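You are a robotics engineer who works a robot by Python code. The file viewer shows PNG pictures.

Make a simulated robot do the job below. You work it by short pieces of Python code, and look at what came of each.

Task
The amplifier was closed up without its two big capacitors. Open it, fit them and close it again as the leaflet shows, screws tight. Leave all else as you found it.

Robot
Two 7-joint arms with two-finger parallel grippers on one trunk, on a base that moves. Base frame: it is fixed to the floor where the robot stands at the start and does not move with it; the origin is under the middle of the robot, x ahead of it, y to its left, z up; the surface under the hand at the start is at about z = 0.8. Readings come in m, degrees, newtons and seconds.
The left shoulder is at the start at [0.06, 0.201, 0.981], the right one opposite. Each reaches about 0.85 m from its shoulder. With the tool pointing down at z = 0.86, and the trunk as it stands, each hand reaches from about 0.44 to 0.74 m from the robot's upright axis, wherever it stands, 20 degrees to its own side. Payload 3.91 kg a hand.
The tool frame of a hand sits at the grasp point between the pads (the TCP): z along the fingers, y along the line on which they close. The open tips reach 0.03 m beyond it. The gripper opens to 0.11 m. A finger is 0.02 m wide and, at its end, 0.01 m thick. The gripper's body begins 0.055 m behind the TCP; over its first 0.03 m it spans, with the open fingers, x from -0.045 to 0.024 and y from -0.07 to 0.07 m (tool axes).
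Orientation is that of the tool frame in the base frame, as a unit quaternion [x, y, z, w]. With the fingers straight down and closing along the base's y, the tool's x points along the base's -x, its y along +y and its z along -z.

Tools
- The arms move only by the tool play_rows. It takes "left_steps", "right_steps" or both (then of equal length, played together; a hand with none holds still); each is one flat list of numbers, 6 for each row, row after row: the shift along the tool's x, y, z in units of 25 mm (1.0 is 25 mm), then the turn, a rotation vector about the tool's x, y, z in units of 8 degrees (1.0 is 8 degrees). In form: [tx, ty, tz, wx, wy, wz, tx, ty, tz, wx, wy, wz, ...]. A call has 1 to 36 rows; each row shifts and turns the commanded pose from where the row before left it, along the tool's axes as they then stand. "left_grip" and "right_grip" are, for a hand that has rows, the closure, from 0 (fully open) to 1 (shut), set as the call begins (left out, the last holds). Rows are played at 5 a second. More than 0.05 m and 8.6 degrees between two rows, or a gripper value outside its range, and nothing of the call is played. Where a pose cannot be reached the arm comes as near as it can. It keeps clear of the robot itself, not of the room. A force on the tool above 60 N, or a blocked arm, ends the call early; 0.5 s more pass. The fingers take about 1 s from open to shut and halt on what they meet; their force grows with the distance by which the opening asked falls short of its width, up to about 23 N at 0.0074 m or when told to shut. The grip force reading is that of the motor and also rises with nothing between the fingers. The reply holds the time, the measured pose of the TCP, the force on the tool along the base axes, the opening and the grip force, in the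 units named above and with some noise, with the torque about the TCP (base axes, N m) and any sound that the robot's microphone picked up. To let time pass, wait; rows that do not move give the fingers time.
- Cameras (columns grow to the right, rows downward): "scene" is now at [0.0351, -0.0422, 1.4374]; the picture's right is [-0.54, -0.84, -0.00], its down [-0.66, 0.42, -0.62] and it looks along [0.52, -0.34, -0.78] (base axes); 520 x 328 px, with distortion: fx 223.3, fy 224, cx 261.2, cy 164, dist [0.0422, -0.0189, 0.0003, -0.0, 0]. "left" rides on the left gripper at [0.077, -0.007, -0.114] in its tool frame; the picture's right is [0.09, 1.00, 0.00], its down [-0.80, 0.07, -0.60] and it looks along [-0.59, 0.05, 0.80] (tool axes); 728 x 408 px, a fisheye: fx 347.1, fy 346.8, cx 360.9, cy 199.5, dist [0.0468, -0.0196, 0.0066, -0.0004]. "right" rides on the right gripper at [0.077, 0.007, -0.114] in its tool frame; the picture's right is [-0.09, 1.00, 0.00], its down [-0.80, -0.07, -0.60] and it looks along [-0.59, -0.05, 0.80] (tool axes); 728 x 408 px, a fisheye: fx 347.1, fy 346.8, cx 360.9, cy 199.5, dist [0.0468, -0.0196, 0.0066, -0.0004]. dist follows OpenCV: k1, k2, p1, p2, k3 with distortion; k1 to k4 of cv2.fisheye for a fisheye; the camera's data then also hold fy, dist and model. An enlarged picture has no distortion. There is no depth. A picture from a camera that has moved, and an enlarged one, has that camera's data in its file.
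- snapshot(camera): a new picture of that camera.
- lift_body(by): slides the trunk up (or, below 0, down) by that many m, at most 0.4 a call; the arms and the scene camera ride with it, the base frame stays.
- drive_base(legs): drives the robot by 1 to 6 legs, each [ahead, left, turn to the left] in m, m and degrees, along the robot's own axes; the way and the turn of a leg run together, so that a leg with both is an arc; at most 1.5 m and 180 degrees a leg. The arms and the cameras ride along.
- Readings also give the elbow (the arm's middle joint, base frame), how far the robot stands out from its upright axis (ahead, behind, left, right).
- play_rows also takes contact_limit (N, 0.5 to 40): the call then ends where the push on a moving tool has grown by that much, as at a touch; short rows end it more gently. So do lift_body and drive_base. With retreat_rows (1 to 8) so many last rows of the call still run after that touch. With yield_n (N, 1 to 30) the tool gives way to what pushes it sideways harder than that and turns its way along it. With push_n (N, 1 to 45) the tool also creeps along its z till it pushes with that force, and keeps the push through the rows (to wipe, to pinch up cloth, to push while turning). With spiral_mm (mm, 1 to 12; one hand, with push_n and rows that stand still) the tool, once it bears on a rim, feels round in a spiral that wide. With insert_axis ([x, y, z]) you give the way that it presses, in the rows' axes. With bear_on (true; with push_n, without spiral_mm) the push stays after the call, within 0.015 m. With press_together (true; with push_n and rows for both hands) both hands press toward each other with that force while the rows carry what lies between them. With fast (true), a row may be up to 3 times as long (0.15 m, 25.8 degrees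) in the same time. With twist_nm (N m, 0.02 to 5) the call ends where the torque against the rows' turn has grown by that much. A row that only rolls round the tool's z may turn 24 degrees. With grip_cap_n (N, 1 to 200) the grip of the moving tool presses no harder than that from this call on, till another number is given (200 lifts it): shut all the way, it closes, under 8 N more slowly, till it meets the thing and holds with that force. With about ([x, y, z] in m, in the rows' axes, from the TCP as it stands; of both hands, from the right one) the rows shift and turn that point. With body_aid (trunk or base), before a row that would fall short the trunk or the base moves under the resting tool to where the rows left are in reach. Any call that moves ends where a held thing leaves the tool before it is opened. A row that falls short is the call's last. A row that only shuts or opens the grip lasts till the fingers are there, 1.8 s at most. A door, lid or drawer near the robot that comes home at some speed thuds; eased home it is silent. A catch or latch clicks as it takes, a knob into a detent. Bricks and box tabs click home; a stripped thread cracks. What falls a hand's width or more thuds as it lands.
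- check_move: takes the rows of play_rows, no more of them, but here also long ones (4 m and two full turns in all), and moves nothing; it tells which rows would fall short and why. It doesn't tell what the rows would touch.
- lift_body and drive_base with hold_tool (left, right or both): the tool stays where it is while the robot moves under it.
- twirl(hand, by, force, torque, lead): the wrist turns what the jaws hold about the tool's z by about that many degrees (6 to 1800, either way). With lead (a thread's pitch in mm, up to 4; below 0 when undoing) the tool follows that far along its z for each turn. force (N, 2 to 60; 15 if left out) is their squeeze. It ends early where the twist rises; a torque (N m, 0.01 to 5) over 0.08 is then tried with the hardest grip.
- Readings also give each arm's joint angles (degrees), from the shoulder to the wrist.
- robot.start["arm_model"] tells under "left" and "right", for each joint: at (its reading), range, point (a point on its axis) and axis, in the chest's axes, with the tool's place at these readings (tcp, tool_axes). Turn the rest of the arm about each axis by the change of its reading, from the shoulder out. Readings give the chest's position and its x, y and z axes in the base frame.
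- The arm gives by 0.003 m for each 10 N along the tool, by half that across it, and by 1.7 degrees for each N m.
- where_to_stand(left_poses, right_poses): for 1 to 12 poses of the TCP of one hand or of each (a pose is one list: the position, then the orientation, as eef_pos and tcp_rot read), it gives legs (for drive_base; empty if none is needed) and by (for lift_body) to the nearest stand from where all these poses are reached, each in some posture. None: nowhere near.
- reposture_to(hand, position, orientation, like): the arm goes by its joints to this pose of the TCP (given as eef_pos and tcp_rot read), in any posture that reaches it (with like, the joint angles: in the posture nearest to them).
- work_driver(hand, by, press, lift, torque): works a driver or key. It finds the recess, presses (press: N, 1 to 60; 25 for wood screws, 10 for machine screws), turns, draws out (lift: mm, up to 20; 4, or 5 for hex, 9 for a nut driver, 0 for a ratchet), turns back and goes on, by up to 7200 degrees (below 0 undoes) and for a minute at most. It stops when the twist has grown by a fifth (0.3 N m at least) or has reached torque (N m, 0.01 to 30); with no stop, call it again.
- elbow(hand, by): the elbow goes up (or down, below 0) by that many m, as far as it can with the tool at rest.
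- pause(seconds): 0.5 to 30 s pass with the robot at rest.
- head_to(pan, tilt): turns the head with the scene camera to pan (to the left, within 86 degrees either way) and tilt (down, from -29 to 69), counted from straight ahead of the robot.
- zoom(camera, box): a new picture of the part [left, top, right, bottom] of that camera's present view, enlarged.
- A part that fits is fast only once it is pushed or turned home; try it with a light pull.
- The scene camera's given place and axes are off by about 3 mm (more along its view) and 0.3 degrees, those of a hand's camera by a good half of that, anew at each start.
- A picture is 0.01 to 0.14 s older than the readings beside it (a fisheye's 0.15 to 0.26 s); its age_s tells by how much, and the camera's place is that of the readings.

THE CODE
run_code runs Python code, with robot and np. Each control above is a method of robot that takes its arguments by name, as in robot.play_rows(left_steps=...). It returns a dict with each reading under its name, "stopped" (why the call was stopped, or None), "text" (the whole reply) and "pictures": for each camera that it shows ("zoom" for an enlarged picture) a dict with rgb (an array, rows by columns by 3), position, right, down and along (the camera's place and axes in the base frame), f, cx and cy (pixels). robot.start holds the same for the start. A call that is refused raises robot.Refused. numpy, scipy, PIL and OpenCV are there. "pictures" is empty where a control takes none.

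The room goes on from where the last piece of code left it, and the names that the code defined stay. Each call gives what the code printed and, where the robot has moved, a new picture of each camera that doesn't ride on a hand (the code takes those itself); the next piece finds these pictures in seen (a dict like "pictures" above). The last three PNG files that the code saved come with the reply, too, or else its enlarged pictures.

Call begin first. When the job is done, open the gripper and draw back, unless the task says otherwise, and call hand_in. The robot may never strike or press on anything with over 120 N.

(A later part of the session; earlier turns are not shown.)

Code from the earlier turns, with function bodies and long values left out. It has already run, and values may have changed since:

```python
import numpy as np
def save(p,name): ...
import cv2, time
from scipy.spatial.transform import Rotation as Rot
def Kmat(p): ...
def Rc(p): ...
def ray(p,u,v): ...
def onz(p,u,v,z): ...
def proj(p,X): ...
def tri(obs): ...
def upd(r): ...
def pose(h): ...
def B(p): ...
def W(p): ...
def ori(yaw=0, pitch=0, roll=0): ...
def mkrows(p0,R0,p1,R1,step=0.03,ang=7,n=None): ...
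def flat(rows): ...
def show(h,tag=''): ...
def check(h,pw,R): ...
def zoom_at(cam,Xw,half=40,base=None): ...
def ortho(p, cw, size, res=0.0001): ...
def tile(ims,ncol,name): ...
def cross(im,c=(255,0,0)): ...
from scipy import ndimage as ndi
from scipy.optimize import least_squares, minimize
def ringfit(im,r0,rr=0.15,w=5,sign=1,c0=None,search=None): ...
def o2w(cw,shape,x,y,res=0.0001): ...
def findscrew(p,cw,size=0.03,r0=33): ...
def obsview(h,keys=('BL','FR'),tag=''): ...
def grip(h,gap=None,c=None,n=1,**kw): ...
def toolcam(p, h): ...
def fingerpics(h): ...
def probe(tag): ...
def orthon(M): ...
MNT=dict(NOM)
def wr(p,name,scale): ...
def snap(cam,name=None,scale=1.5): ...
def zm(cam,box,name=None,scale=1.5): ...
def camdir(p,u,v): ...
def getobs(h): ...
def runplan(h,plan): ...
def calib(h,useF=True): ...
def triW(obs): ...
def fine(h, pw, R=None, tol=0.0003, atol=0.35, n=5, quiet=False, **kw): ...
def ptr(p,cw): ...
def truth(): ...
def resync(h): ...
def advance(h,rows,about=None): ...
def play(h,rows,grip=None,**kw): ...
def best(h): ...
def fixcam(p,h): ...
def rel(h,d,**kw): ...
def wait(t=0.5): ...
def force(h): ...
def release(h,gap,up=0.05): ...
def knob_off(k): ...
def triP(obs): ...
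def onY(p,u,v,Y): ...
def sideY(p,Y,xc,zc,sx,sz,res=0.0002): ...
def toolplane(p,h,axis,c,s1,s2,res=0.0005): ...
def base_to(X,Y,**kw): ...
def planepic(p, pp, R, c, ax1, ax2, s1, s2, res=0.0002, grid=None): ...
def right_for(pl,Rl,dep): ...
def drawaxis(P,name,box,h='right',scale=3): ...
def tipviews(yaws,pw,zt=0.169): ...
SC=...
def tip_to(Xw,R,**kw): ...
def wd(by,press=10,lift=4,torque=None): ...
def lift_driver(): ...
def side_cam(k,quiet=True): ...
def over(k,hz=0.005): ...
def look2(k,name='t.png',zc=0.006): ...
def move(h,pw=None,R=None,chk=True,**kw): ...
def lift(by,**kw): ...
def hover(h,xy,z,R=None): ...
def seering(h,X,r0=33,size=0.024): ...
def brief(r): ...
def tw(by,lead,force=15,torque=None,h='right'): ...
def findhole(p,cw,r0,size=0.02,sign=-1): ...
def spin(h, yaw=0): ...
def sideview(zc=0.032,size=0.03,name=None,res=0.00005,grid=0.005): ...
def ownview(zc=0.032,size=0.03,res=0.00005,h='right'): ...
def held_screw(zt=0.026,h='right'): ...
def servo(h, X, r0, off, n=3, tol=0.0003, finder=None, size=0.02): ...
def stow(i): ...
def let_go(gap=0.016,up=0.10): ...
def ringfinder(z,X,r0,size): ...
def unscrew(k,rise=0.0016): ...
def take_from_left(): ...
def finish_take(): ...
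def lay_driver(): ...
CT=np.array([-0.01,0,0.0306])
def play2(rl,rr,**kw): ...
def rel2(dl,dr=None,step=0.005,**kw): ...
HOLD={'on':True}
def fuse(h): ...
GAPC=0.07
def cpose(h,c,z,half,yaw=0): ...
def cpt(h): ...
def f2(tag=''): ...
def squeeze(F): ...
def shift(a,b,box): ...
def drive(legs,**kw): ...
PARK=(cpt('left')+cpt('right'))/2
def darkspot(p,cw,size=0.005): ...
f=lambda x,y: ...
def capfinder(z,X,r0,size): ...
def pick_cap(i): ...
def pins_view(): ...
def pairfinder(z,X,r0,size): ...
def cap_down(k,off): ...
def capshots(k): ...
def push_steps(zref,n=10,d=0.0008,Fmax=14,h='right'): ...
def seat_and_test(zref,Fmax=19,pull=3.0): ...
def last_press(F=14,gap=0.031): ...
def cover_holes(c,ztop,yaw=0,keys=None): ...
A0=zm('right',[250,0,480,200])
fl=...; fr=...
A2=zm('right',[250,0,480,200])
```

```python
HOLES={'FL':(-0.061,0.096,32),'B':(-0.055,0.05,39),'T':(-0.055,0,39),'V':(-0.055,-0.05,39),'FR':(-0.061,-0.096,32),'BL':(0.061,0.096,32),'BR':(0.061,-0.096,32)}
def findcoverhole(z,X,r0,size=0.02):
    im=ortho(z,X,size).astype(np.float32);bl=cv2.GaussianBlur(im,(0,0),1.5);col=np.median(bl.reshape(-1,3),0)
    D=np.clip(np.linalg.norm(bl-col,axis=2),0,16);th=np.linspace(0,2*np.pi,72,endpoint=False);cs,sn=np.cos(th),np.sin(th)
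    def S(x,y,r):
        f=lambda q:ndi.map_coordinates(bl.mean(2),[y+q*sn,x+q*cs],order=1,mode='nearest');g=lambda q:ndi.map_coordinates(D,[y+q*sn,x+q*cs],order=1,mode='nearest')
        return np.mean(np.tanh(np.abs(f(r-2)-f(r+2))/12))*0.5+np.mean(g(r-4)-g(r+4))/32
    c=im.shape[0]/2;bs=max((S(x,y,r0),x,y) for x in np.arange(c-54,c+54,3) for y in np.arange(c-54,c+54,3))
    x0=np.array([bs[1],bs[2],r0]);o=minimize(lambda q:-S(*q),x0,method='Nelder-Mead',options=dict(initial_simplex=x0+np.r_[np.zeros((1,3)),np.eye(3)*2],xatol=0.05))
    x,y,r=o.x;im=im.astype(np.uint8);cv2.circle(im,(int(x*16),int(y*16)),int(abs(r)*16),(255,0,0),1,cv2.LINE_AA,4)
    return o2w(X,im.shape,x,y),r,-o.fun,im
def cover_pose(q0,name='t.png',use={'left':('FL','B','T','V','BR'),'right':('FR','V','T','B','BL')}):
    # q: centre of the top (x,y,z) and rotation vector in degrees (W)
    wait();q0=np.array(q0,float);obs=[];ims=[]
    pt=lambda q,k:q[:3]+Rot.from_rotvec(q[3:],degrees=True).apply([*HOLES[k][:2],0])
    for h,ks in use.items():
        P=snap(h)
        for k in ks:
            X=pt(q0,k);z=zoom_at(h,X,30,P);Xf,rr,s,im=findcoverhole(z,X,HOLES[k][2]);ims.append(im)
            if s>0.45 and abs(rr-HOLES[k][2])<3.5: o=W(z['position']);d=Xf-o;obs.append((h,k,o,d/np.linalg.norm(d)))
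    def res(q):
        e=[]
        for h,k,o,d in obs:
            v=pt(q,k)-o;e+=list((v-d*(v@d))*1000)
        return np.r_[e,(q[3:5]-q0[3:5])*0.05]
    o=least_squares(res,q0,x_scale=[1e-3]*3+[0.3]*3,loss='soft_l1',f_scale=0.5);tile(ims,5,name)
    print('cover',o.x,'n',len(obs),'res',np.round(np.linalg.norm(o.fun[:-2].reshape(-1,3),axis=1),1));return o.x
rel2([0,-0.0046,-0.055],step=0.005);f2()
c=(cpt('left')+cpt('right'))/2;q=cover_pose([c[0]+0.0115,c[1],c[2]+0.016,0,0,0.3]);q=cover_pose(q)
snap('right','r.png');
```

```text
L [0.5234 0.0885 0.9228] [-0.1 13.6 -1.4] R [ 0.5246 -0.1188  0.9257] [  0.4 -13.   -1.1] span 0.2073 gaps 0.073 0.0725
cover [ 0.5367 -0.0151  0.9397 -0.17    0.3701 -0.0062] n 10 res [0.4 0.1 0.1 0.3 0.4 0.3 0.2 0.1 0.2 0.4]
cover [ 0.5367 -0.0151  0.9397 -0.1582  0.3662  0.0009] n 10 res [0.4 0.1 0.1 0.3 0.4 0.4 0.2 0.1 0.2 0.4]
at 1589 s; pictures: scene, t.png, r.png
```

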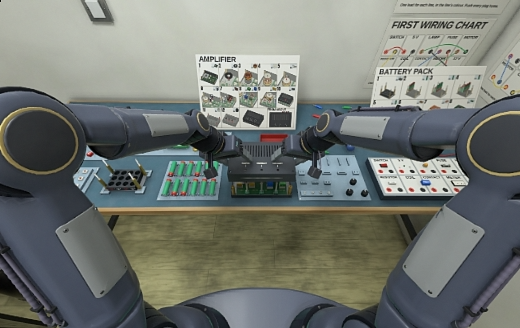

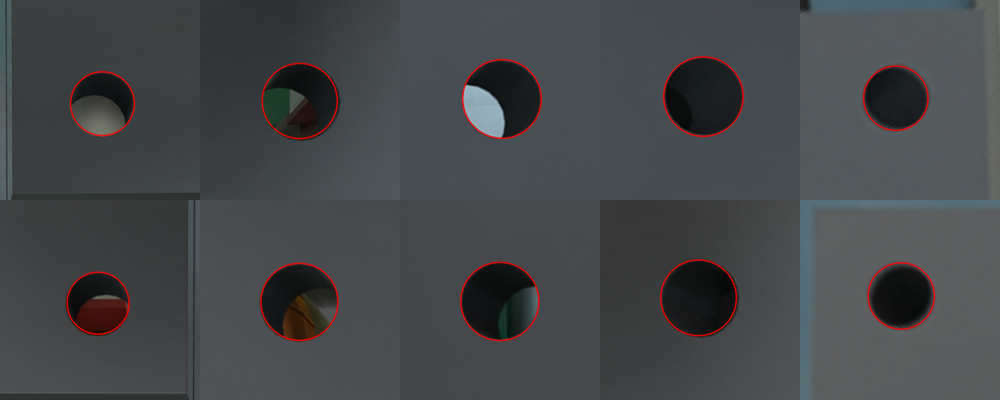

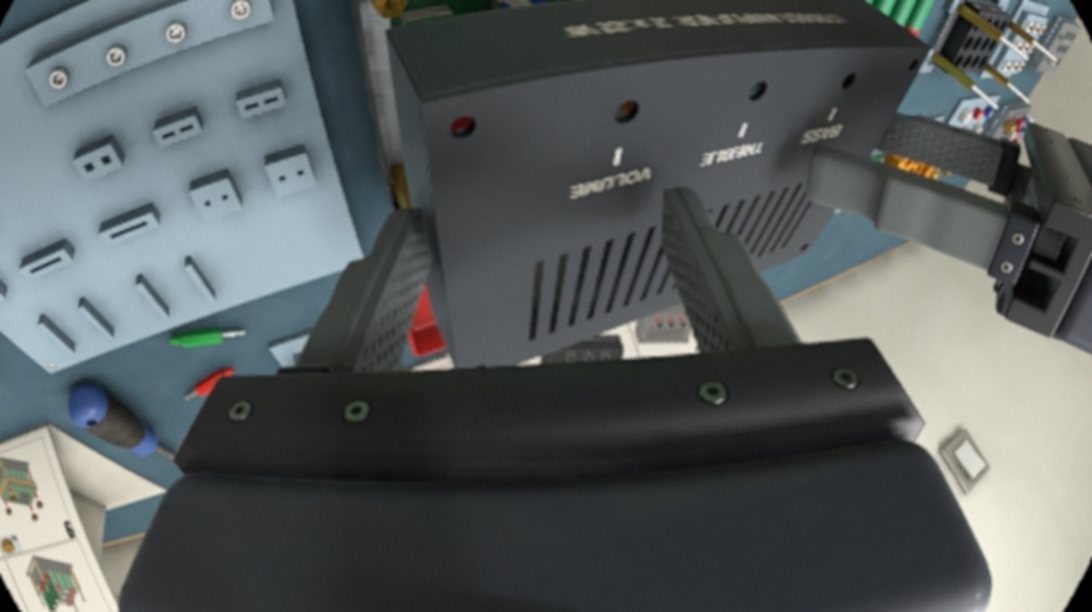

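```python
TGT=np.array([0.5351,-0.0152]);TYAW=0.15
def cover_step(q,ztop,gain=1.0,**kw):
    d=np.r_[(TGT-q[:2])*gain,ztop-q[2]];dy=np.radians(TYAW-q[5])*0.105*gain;dz=-np.radians(q[3])*0.105*gain
    r=rel2(d+[-dy,0,dz],d+[dy,0,-dz],**kw);f2();c=(cpt('left')+cpt('right'))/2
    return r,cover_pose([*TGT,c[2]+0.0155,0,q[4],TYAW])
r,q=cover_step(q,0.918,step=0.004)
r,q=cover_step(q,0.908,gain=0.7,step=0.002,contact_limit=3)
snap('right','r.png');snap('left','l.png');
```

```text
L [0.5218 0.0886 0.9017] [ 0.6 13.2 -2.3] R [ 0.5233 -0.1192  0.9029] [  1.4 -13.3  -0.7] span 0.2078 gaps 0.0723 0.0726
cover [ 0.5352 -0.0157  0.9177 -0.1642  0.3214 -0.0985] n 10 res [0.2 0.2 0.3 0.5 0.3 0.4 0.3 0.3 0.1 0.1]
 L [0.523  0.0891 0.8925] [-0.4 12.9 -1.6] R [ 0.523  -0.1175  0.8943] [  0.5 -14.1  -1.3] span 0.2066 gaps 0.0724 0.0727
cover [ 0.5355 -0.014   0.909   0.1605  0.4372 -0.0404] n 10 res [0.7 0.3 0.4 0.6 0.5 0.6 0.5 0.5 0.3 0.2]
at 1594 s; pictures: scene, t.png, r.png, l.png
```

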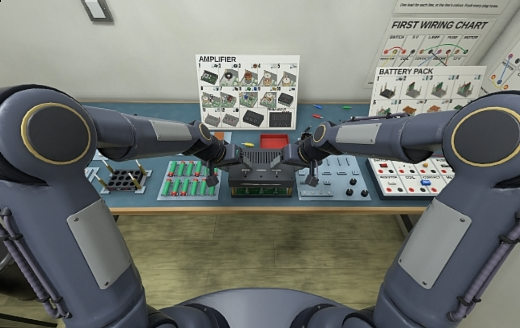

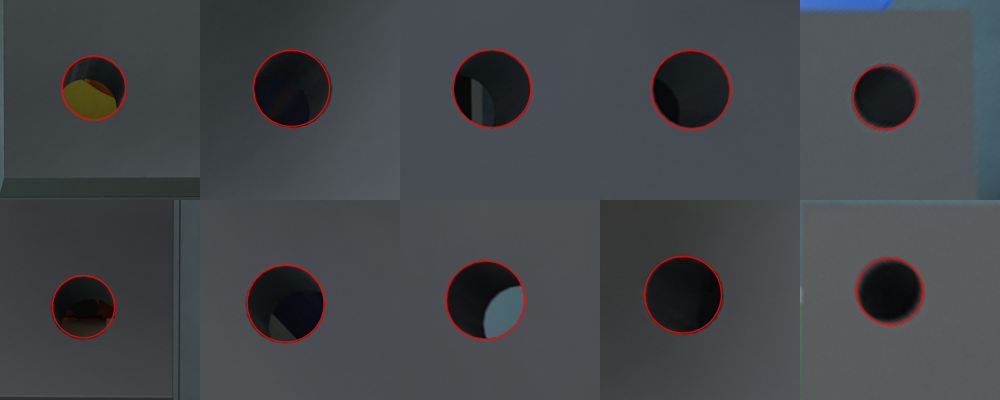

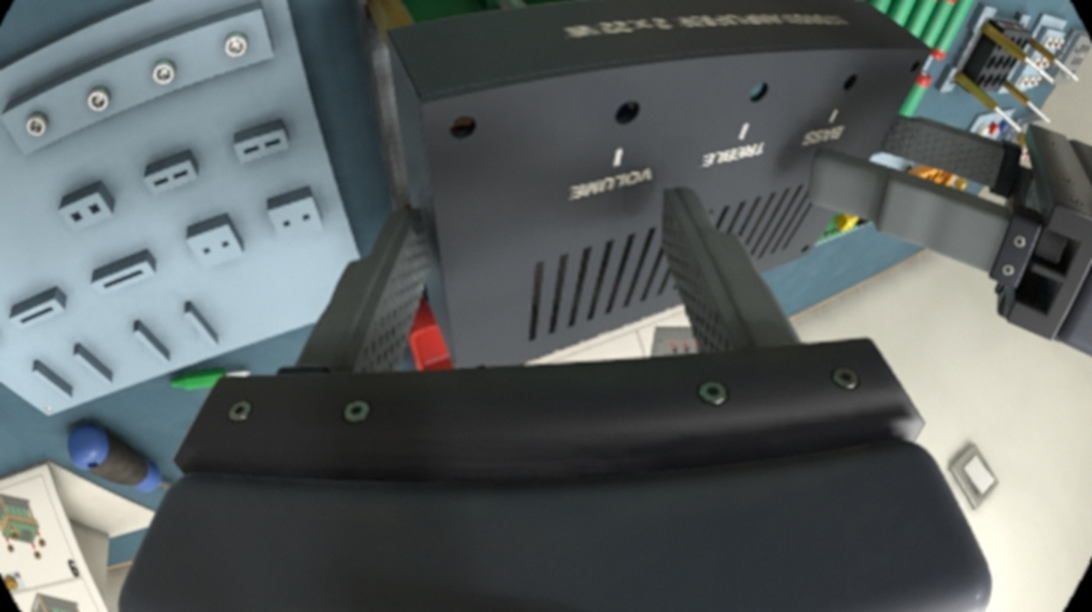

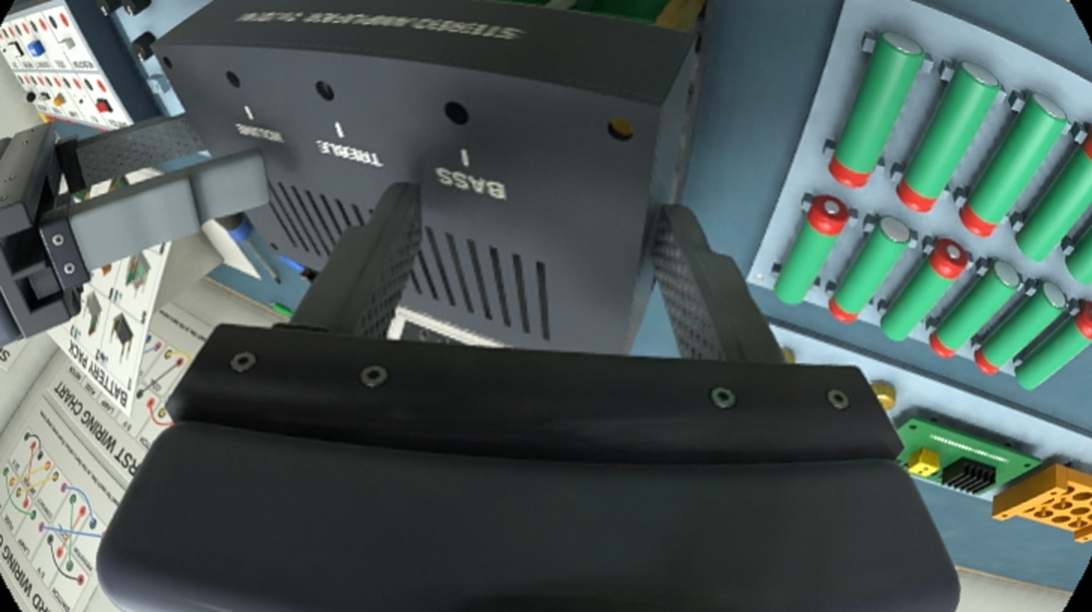

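```python
rel2([-0.0004,-0.0006,0])
def lower(n,d):
    for i in range(n):
        rel2([0,0,-d]);fl,fr=f2(i)
        if fl[2]+fr[2]>0 or abs(fl[0]+fr[0])>4 or abs(fl[1]+fr[1])>4: print('contact');return True
    return False
hit=lower(8,0.0015)
if not hit: hit=lower(4,0.003)
c=(cpt('left')+cpt('right'))/2;q=cover_pose([*TGT,c[2]+0.0155,0,q[4],TYAW]);snap('right','r.png');
```

```text
0 L [0.5224 0.0895 0.8898] [ 0.1 13.1 -2.9] R [ 0.5237 -0.1182  0.8918] [  0.4 -13.   -1.6] span 0.2077 gaps 0.0723 0.0726
1 L [0.5218 0.0868 0.8887] [-0.6 13.4 -2.2] R [ 0.5238 -0.1184  0.8924] [  1.5 -13.6  -1.2] span 0.2052 gaps 0.0724 0.0727
2 L [0.5226 0.0893 0.8863] [ 0.1 13.2 -1.5] R [ 0.5235 -0.118   0.8908] [  0.4 -14.2  -1.3] span 0.2072 gaps 0.0724 0.0727
3 L [0.5223 0.0888 0.887 ] [-0.8 14.  -1.9] R [ 0.524  -0.1184  0.8891] [ -0.1 -13.6  -2. ] span 0.2072 gaps 0.0731 0.0728
4 L [0.5223 0.0879 0.8859] [-0.4 14.2 -2.6] R [ 0.5234 -0.1176  0.8874] [  0.2 -14.3  -2.3] span 0.2055 gaps 0.073 0.0726
5 L [0.5217 0.0881 0.8836] [ 0.5 13.9 -2.1] R [ 0.5234 -0.1194  0.8849] [  0.5 -13.6  -1.2] span 0.2075 gaps 0.073 0.0726
6 L [0.5208 0.0879 0.8816] [-0.4 14.  -1. ] R [ 0.5226 -0.1187  0.8848] [  0.4 -13.9  -1.4] span 0.2066 gaps 0.073 0.0726
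7 L [0.5216 0.0897 0.8794] [-0.4 13.1 -1.9] R [ 0.5247 -0.1188  0.8827] [ -0.1 -13.2  -1.4] span 0.2085 gaps 0.073 0.0726
0 L [0.5212 0.0883 0.8781] [-1.  14.1 -2.6] R [ 0.5237 -0.1179  0.8794] [ -0.1 -13.6  -1.5] span 0.2063 gaps 0.0731 0.0728
1 L [0.5214 0.0886 0.8743] [-0.3 13.9 -1.2] R [ 0.5249 -0.1183  0.8765] [  0.7 -14.5  -2.3] span 0.2069 gaps 0.0728 0.0724
2 L [0.5218 0.089  0.8719] [-0.3 13.5 -1.7] R [ 0.524  -0.1177  0.8728] [  0.7 -13.9  -1.5] span 0.2067 gaps 0.0727 0.0727
3 L [0.5223 0.0889 0.8685] [-0.5 14.6 -1.5] R [ 0.5248 -0.1183  0.8698] [  0.9 -15.3  -1.8] span 0.2073 gaps 0.0728 0.0726
cover [ 0.5365 -0.0147  0.8843  0.3983  0.4659  0.3136] n 10 res [0.6 0.3 0.2 0.1 0.4 0.2 0.2 0.2 0.3 0.7]
at 1608 s; pictures: scene, t.png, r.png
```

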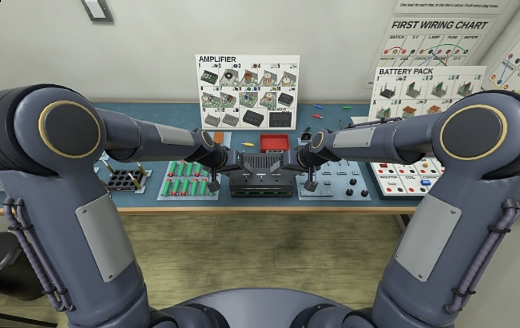

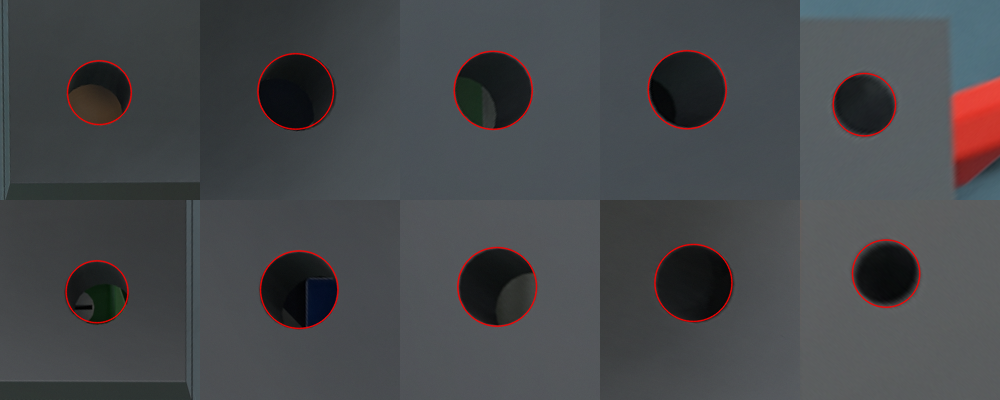

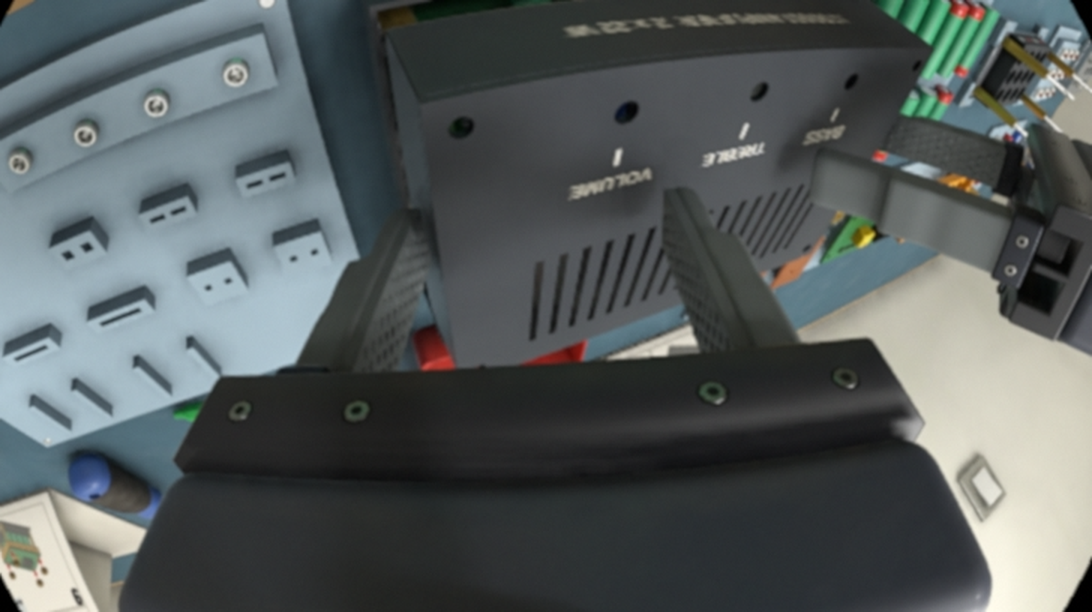

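```python
rel2([-0.0006,-0.0003,-0.0004],[-0.0008,-0.0003,0.0002])
hit=lower(16,0.0015)
c=(cpt('left')+cpt('right'))/2;q=cover_pose([*TGT,c[2]+0.0155,0,0,TYAW],use={'left':('FL','BR'),'right':('FR','BL')});snap('right','r.png');zm('scene',[215,150,310,215],'a.png');
```

```text
0 L [0.522  0.0873 0.8652] [-0.8 14.8 -0.8] R [ 0.5231 -0.1202  0.8669] [ -0.5 -13.7  -1.1] span 0.2075 gaps 0.0728 0.0729
1 L [0.5208 0.088  0.8659] [-0.2 13.7 -0.6] R [ 0.5223 -0.1183  0.866 ] [  0.6 -15.9  -0.7] span 0.2062 gaps 0.0728 0.073
2 L [0.5211 0.0877 0.8624] [-0.  14.6 -1.4] R [ 0.5217 -0.119   0.8654] [ -0.8 -13.   -2.1] span 0.2067 gaps 0.0728 0.0729
3 L [0.5223 0.0875 0.8618] [-0.7 13.9 -2.6] R [ 0.522  -0.1174  0.864 ] [  0.  -12.8  -1.3] span 0.2049 gaps 0.0728 0.0727
4 L [0.5215 0.0886 0.8587] [-0.2 13.6 -0.8] R [ 0.5229 -0.1183  0.8625] [ -0.1 -13.2  -2. ] span 0.2069 gaps 0.0725 0.0727
5 L [0.5213 0.088  0.8581] [ 0.4 13.2 -0.9] R [ 0.5233 -0.119   0.8614] [  1.1 -14.   -1.5] span 0.207 gaps 0.0725 0.0727
6 L [0.5206 0.0876 0.8574] [-0.6 13.8 -1.8] R [ 0.5227 -0.1182  0.8596] [  1.7 -14.2  -1.6] span 0.2058 gaps 0.0728 0.0727
7 L [0.5198 0.0889 0.8564] [ 0.7 13.  -1.6] R [ 0.5229 -0.1179  0.8592] [  0.8 -14.2  -0.6] span 0.2068 gaps 0.0729 0.0726
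8 L [0.5221 0.0875 0.8546] [-0.4 14.1 -2.5] R [ 0.5236 -0.1185  0.8565] [  1.  -15.1  -1.6] span 0.206 gaps 0.0731 0.0727
9 L [0.5219 0.088  0.8533] [-1.  12.8 -2.1] R [ 0.5237 -0.1197  0.8549] [ -0.4 -14.8  -1.4] span 0.2077 gaps 0.0728 0.0727
10 L [0.5213 0.088  0.8517] [-0.1 14.8 -2.3] R [ 0.5236 -0.1202  0.854 ] [  0.5 -15.2  -0.9] span 0.2082 gaps 0.073 0.0726
11 L [0.5222 0.0882 0.8495] [-1.1 13.5 -1.8] R [ 0.5234 -0.1186  0.8505] [ -0.2 -13.5  -1.3] span 0.2068 gaps 0.0728 0.0727
12 L [0.5229 0.0877 0.8489] [ 0.2 14.5  0.9] R [ 0.5237 -0.1184  0.8493] [ -0.8 -14.9  -1.1] span 0.2062 gaps 0.0728 0.0727
13 L [0.5229 0.088  0.8488] [-0.3 13.6  3.1] R [ 0.5236 -0.1185  0.8492] [ -0.1 -13.3  -1. ] span 0.2065 gaps 0.0725 0.0723
contact
cover [ 0.5357 -0.0152  0.8649  0.0193  0.0582  0.1212] n 4 res [1.1 0.8 1.4 0.5]
at 1624 s; pictures: scene, t.png, r.png, a.png
```

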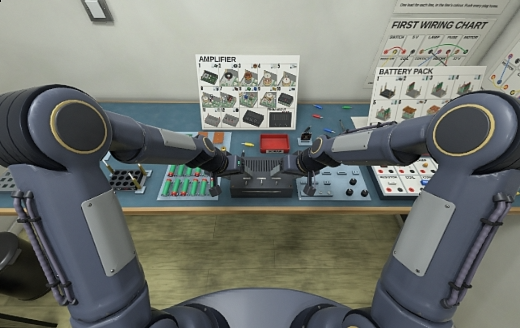

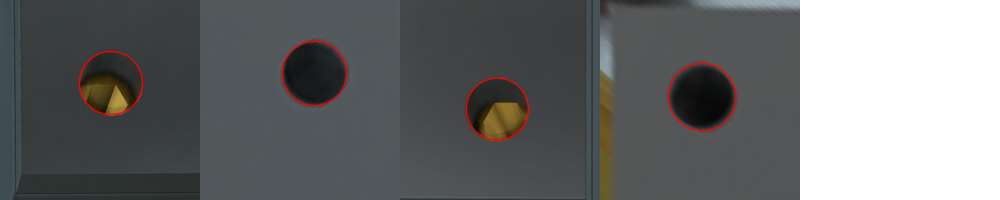

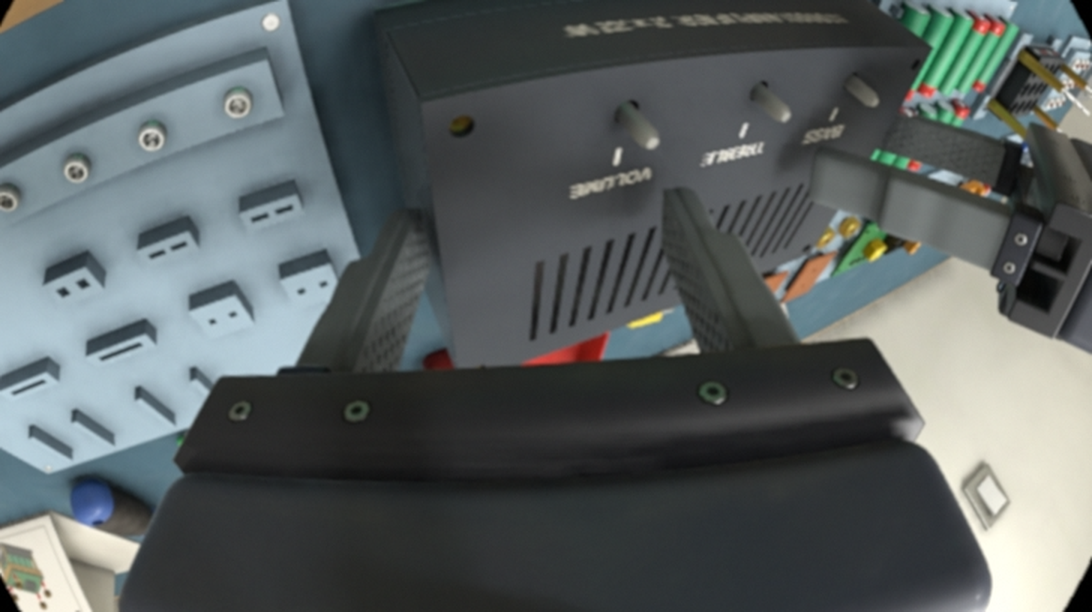

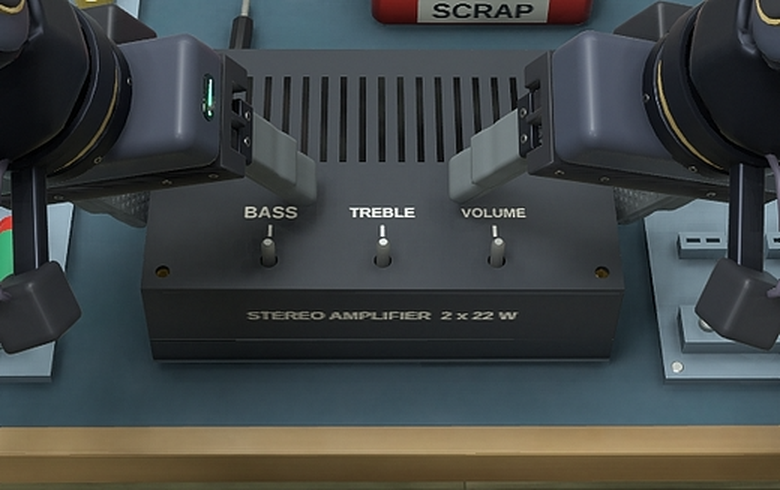

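```python
rel2([0,0,0.0004],[0,0,-0.0012]);f2()
for i in range(3): rel2([0,0.003,0],[0,-0.003,0],step=0.001);f2()
rel2([0,0.007,0],[0,-0.007,0],step=0.002);HOLD['on']=False;f2()
rel2([0,0,0.06],step=0.01);rel2([0,0.04,0.05],[0,-0.02,0.05],step=0.025)
move('left',[0.45,0.33,1.05],ori(0),quiet=True)
def plumb(k,h='right',z=0.8646):
    # put the camera straight over this point
    R=ori(0,-10);t=W(R.apply(MNT[h][0]));X=np.array([*SC[k][:2],z])
    move(h,X+[0,0,0.2]-t,R,grip=0,quiet=True);wait();P=snap(h);zz=zoom_at(h,X,30,P);return cross(ortho(zz,X,0.016,0.00004)),zz
ims=[plumb(k)[0] for k in('FL','BL','BR','FR')];tile([ims[1],ims[2],ims[0],ims[3]],2,'t.png');
```

```text
L [0.5229 0.088  0.8488] [ 0.5 13.3  3.9] R [ 0.5236 -0.1186  0.8491] [ -0.5 -13.9   1.7] span 0.2066 gaps 0.0725 0.0721
 L [0.5227 0.0875 0.848 ] [1.3 8.  1. ] R [ 0.5242 -0.1182  0.8511] [-0.1 -9.6  3.9] span 0.2058 gaps 0.0718 0.0713
 L [0.5226 0.0887 0.8478] [-0.2  4.1  1.8] R [ 0.5242 -0.12    0.8482] [-0.3 -5.2  2.1] span 0.2087 gaps 0.0706 0.0708
 L [0.5205 0.0897 0.8477] [-1.1  0.2  0.2] R [ 0.5224 -0.1208  0.846 ] [0.1 0.4 0.2] span 0.2105 gaps 0.0697 0.07
 L [0.5208 0.0962 0.8473] [-0.5 -0.2 -0.3] R [ 0.5227 -0.1279  0.8481] [-0.8  0.5  0.4] span 0.224 gaps 0.0697 0.07
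(resync right [ 1.  -3.5  3.7] )
Traceback (most recent call last):
  File "code90", line 11, in <module>
    ims=[plumb(k)[0] for k in('FL','BL','BR','FR')];tile([ims[1],ims[2],ims[0],ims[3]],2,'t.png');
         ~~~~~^^^
  File "code90", line 10, in plumb
    move(h,X+[0,0,0.2]-t,R,grip=0,quiet=True);wait();P=snap(h);zz=zoom_at(h,X,30,P);return cross(ortho(zz,X,0.016,0.00004)),zz
    ~~~~^^^^^^^^^^^^^^^^^^^^^^^^^^^^^^^^^^^^^
  File "code43", line 7, in move
    if 'every row is in reach' not in c['text']: raise RuntimeError('unreachable: '+c['text'])
                                                 ^^^^^^^^^^^^^^^^^^^^^^^^^^^^^^^^^^^^^^^^^^^^^
RuntimeError: unreachable: right hand would fall short: row 3, 4 (row 3: joint 4 at its end (1 is at the shoulder); short by 0.023 m and 0.0 degrees; no clear posture reaches the last pose from here; it does with the base 0.2 m ahead and 0.0 to the left; it does with the tool turned by [10.0, -28.0, -4.0] degrees about the base axes; with body_aid the robot looks for a place from which the rows are in reach)
at 1639 s; pictures: scene, 2131_zoom.png
```

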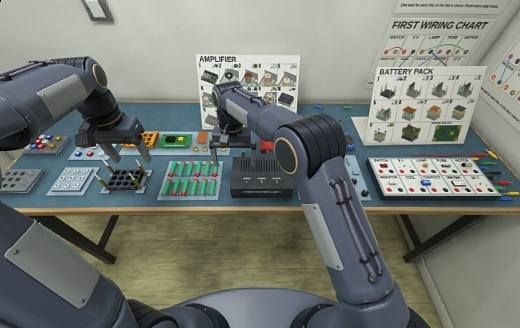

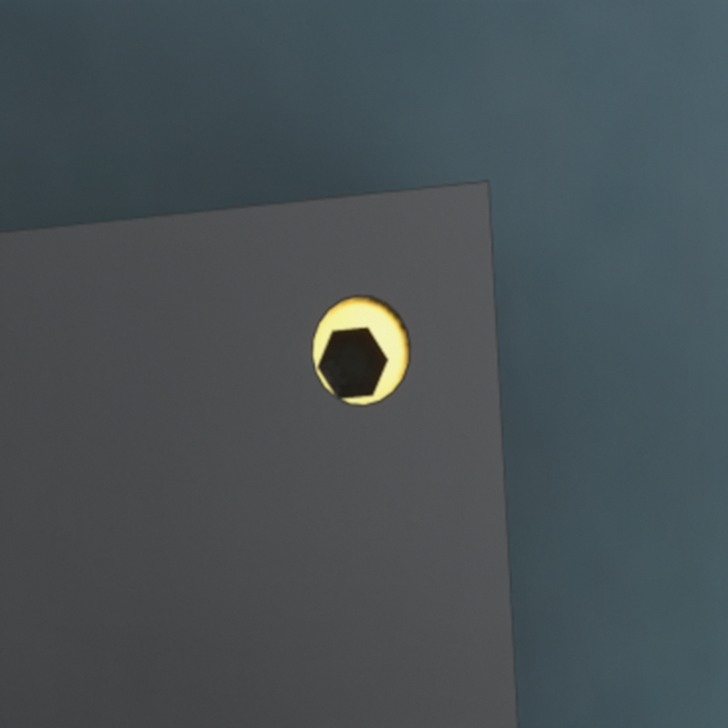

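```python
move('right',[0.52,-0.1,0.98],ori(0),quiet=True)
lift(0.06);base_to(0.09,-0.04)
def hexoff(im,res=0.04):
    g=im.astype(np.float32);y=(g[...,0]-g[...,2]>35)&(g[...,0]>90)
    hull=np.zeros(y.shape,np.uint8);pts=np.argwhere(y)[:,::-1]
    if len(pts)<50: return None
    (cx,cy),r=cv2.minEnclosingCircle(pts.astype(np.float32));yy,xx=np.mgrid[:y.shape[0],:y.shape[1]]
    m=(~y)&(np.hypot(xx-cx,yy-cy)<r-6);m=ndi.binary_opening(m,iterations=8);lab,n=ndi.label(m);k=1+np.argmax(ndi.sum(m,lab,range(1,n+1)));py,px=ndi.center_of_mass(lab==k)
    return np.round([-(py-cy)*res,-(px-cx)*res,r*res],2)
def check_holes(keys=('FL','BL','BR','FR')):
    ims={}
    for k in keys:
        R=ori(0,0);t=W(R.apply(MNT['right'][0]));X=np.array([*SC[k][:2],0.8646]);R=ori(0,-8);t=W(R.apply(MNT['right'][0]))
        move('right',X+[0,0,0.2]-t,R,grip=0,quiet=True);wait();P=snap('right');zz=zoom_at('right',X,30,P);im=ortho(zz,X,0.016,0.00004);ims[k]=cross(im);print(k,'post minus hole (X,Y,r)',hexoff(im))
    tile([ims[k] for k in('BL','BR','FL','FR') if k in ims],2,'t.png')
check_holes()
```

```text
chest z 1.0791 [-0.526, 0.064] None
base W [ 0.0906 -0.0444] hd 0.1 out [0.567, 0.287, 0.397, 0.297]
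FL post minus hole (X,Y,r) [ 0.69 -0.6   3.25]
BL post minus hole (X,Y,r) [ 0.71 -0.36  3.23]
BR post minus hole (X,Y,r) [ 0.99 -0.3   3.21]
FR post minus hole (X,Y,r) [ 0.98 -0.53  3.22]
at 1653 s; pictures: scene, t.png
```

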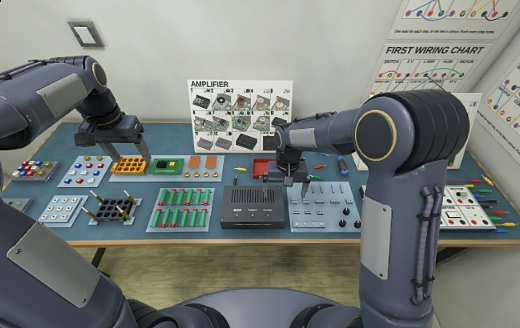

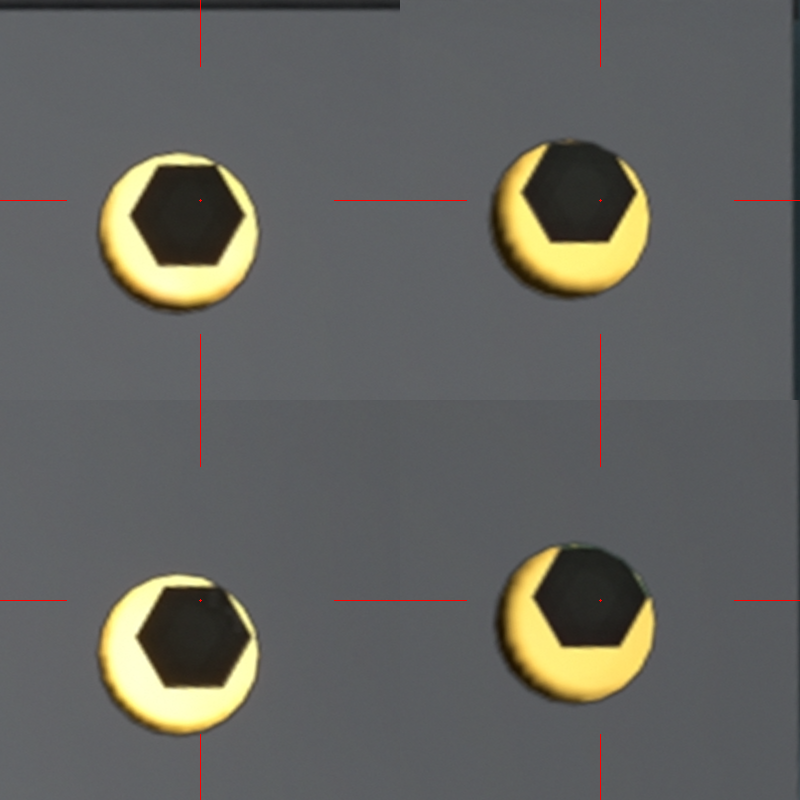

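```python
move('right',[0.50,-0.05,0.97],ori(0),grip=1-0.08/0.11,quiet=True)
base_to(0.0,-0.04)
def flush(pw,R,d,F=3.5):
    pw=np.array(pw);d=np.array(d,float)
    move('right',[*(pw-d*0.008)[:2],0.95],R,quiet=True);move('right',[*(pw-d*0.008)[:2],0.90],R,quiet=True)
    r=move('right',pw-d*0.008,R,step=0.006,contact_limit=3);assert not r['stopped']
    HOLD['on']=True;rel('right',d*0.006,step=0.002,quiet=True)
    for i in range(12):
        rel('right',d*0.0006,quiet=True);f=force('right');print(W(pose('right')[0]),f)
        if -f@d>F: break
    P=snap('right','r.png');rel('right',-d*0.01,step=0.002,quiet=True);HOLD['on']=False;resync('right');rel('right',[0,0,0.11],step=0.015,quiet=True)
flush([0.4653-0.01,-0.0152,0.813+0.0306],ori(0.15),[1,0,0])
base_to(0.09,-0.04);check_holes()
```

```text
base W [-0.0023 -0.0347] hd 0.1 out [0.493, 0.287, 0.398, 0.298]
 right W [ 0.4479 -0.0155  0.8437] ypr [ 0.4  0.1 -0.1] F [-0.4 -0.4 -0.2] T [0.   0.01 0.  ] gap 0.0802 gf 0.1 t 1660.1
[ 0.4517 -0.0148  0.8438] [-0.72 -0.11  0.1 ]
[ 0.4534 -0.0143  0.8425] [-0.79 -0.69  0.8 ]
[ 0.4558 -0.0153  0.8437] [-0.88  1.47 -0.1 ]
[ 0.4562 -0.0154  0.8439] [-1.98  0.97 -0.4 ]
[ 0.4563 -0.0155  0.844 ] [-3.29 -0.5  -0.6 ]
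[ 0.4564 -0.0154  0.844 ] [-5.98 -0.85  0.5 ]
base W [ 0.0863 -0.0426] hd -0.1 out [0.506, 0.287, 0.398, 0.298]
FL post minus hole (X,Y,r) [-0.99 -0.44  3.22]
BL post minus hole (X,Y,r) [-0.97 -0.45  3.21]
BR post minus hole (X,Y,r) [-1.03 -0.33  3.21]
FR post minus hole (X,Y,r) [-1.01 -0.31  3.19]
at 1680 s; pictures: scene, r.png, t.png
```

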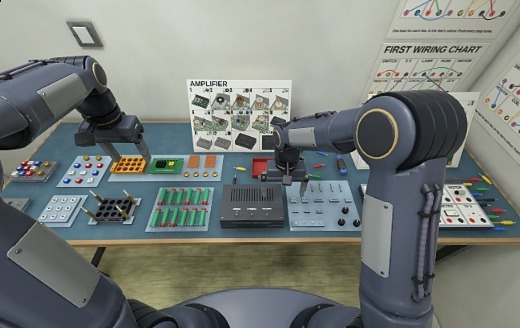

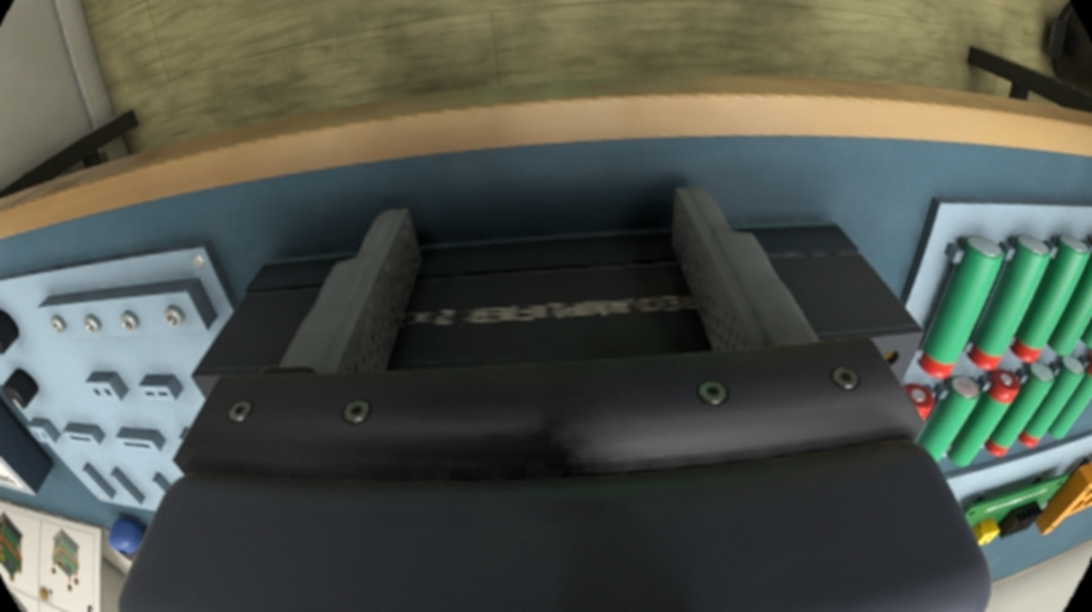

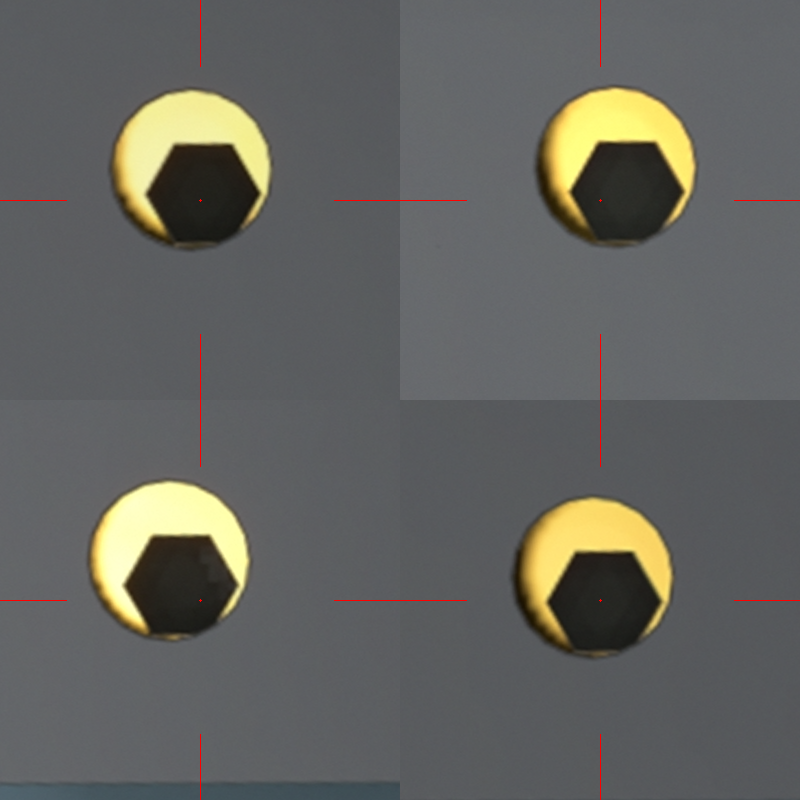

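```python
move('right',[0.62,-0.0152,0.97],ori(0.15,0),grip=1-0.08/0.11,quiet=True)
flush([0.6053+0.0105,-0.0152,0.857+0.0306],ori(0.15,-1.0),[-1,0,0],F=3)
check_holes()
```

```text
right W [ 0.625  -0.0166  0.8876] ypr [-0.1 -0.7  0.1] F [0.2 0.4 0.6] T [-0.01 -0.   -0.02] gap 0.0799 gf 0.1 t 1684.2
[ 0.6196 -0.0151  0.8883] [-0.7  -0.87  0.3 ]
[ 0.6196 -0.0151  0.8882] [0.18 0.08 1.4 ]
[ 0.6179 -0.015   0.8881] [-0.29 -0.57  0.7 ]
[ 0.6167 -0.016   0.8882] [ 0.03  0.67 -0.2 ]
[ 0.6167 -0.016   0.8882] [ 1.17 -0.89 -0.3 ]
[ 0.6165 -0.0148  0.8878] [0.19 0.31 0.5 ]
[ 0.6162 -0.0151  0.8871] [ 2.35 -0.58 -0.7 ]
[ 0.6161 -0.0152  0.8872] [ 2.67  0.66 -0.1 ]
[ 0.6161 -0.0152  0.8873] [ 3.86  0.21 -1.1 ]
FL post minus hole (X,Y,r) [-0.14 -0.73  3.24]
BL post minus hole (X,Y,r) [-0.16 -0.48  3.24]
BR post minus hole (X,Y,r) [ 0.18 -0.41  3.22]
FR post minus hole (X,Y,r) [ 0.21 -0.66  3.2 ]
at 1705 s; pictures: scene, r.png, t.png
```

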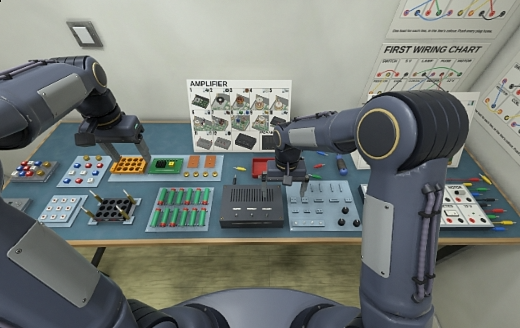

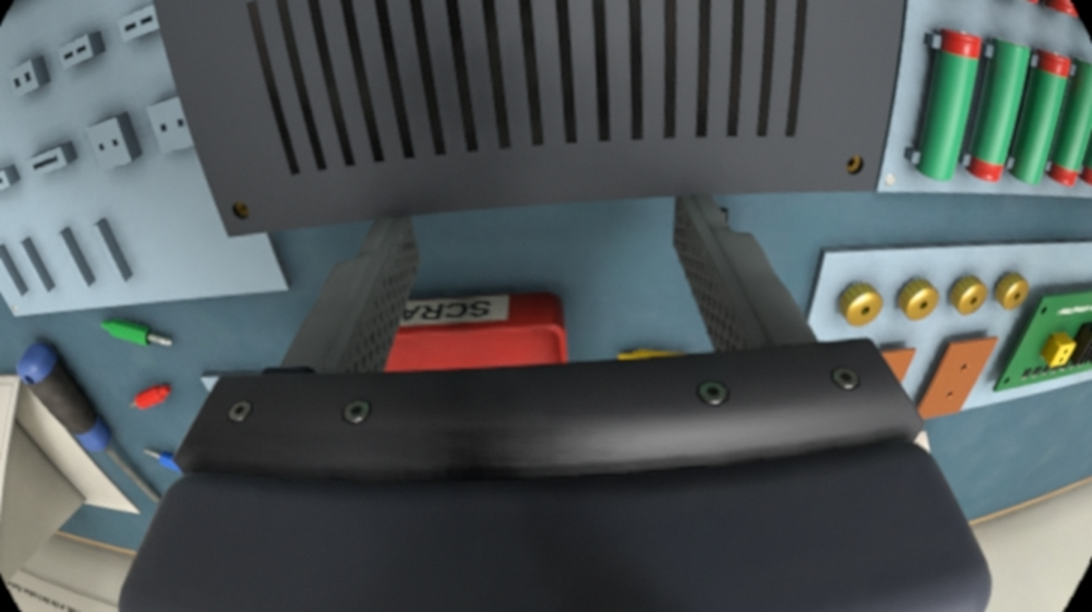

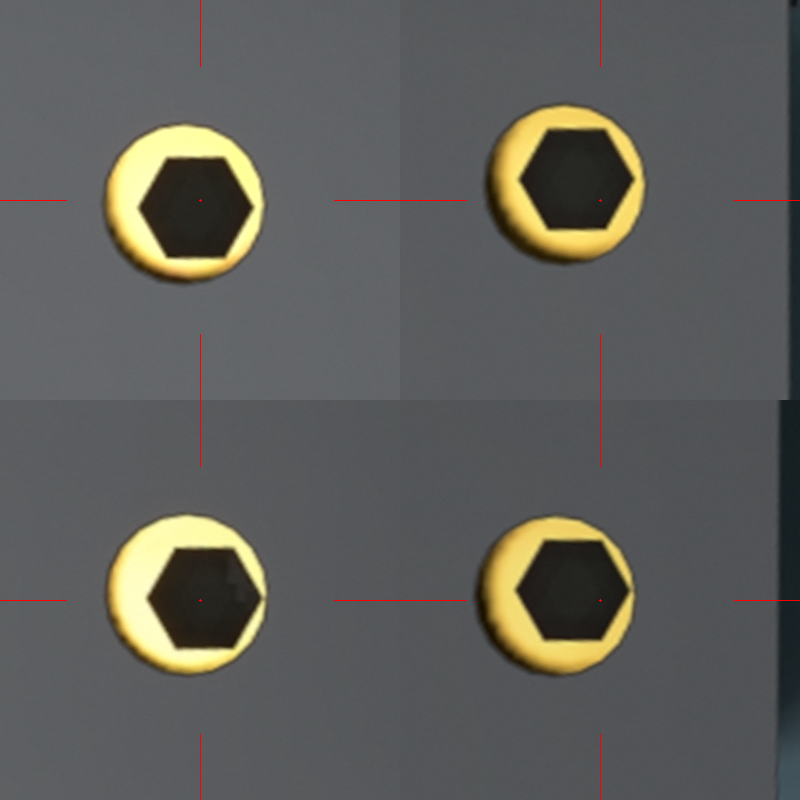

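```python
move('right',[0.52,-0.22,0.98],ori(0),quiet=True)
def flush(h,pw,R,d,F=3.5):
    pw=np.array(pw);d=np.array(d,float)
    move(h,[*(pw-d*0.008)[:2],0.97],R,grip=1-0.08/0.11,quiet=True);move(h,[*(pw-d*0.008)[:2],0.90],R,quiet=True)
    r=move(h,pw-d*0.008,R,step=0.006,contact_limit=3);assert not r['stopped']
    HOLD['on']=True;rel(h,d*0.005,step=0.002,quiet=True)
    for i in range(14):
        rel(h,d*0.0006,quiet=True);f=force(h);print(W(pose(h)[0]),f)
        if -f@d>F: break
    P=snap(h,'r.png');rel(h,-d*0.01,step=0.002,quiet=True);HOLD['on']=False;resync(h);rel(h,[0,0,0.13],step=0.015,quiet=True)
Rf=ori(-89.85,3.0)
flush('left',np.array([0.5353,0.0898,0.818])-W(Rf.apply(CT)),Rf,[0,-1,0],F=3)
move('left',[0.47,0.33,1.05],ori(-45),quiet=True)
check_holes()
```

```text
left W [0.535  0.1109 0.8481] ypr [-89.7   3.   -0. ] F [ 0.7 -0.3 -0.7] T [ 0.   -0.03 -0.03] gap 0.0797 gf 0.0 t 1714.1
[0.5345 0.1042 0.8482] [-0.02  0.54 -1.  ]
[0.5349 0.1034 0.8481] [ 0.12  0.71 -0.2 ]
[0.5354 0.1033 0.8484] [-0.25 -0.66  0.  ]
[0.5354 0.1033 0.8485] [ 0.13 -0.05  0.4 ]
[0.5366 0.1027 0.8479] [ 0.58 -0.07  0.  ]
[0.5366 0.1027 0.8479] [-0.2  -0.53 -0.6 ]
[0.5351 0.1016 0.8482] [0.41 0.07 0.1 ]
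[0.5338 0.1004 0.8486] [0.37 2.58 0.4 ]
[0.5338 0.1004 0.8486] [-0.29  3.05  0.3 ]
(resync right [ 3.2 -1.8  1.8] )
FL post minus hole (X,Y,r) [-0.17 -0.51  3.23]
BL post minus hole (X,Y,r) [-0.23 -0.16  3.23]
(resync right [-2.9  2.3  1.1] )
BR post minus hole (X,Y,r) [ 0.3  -0.12  3.24]
(resync right [-1.6 -2.5 -3.3] )
FR post minus hole (X,Y,r) [ 0.3  -0.44  3.2 ]
at 1738 s; pictures: scene, r.png, t.png
```

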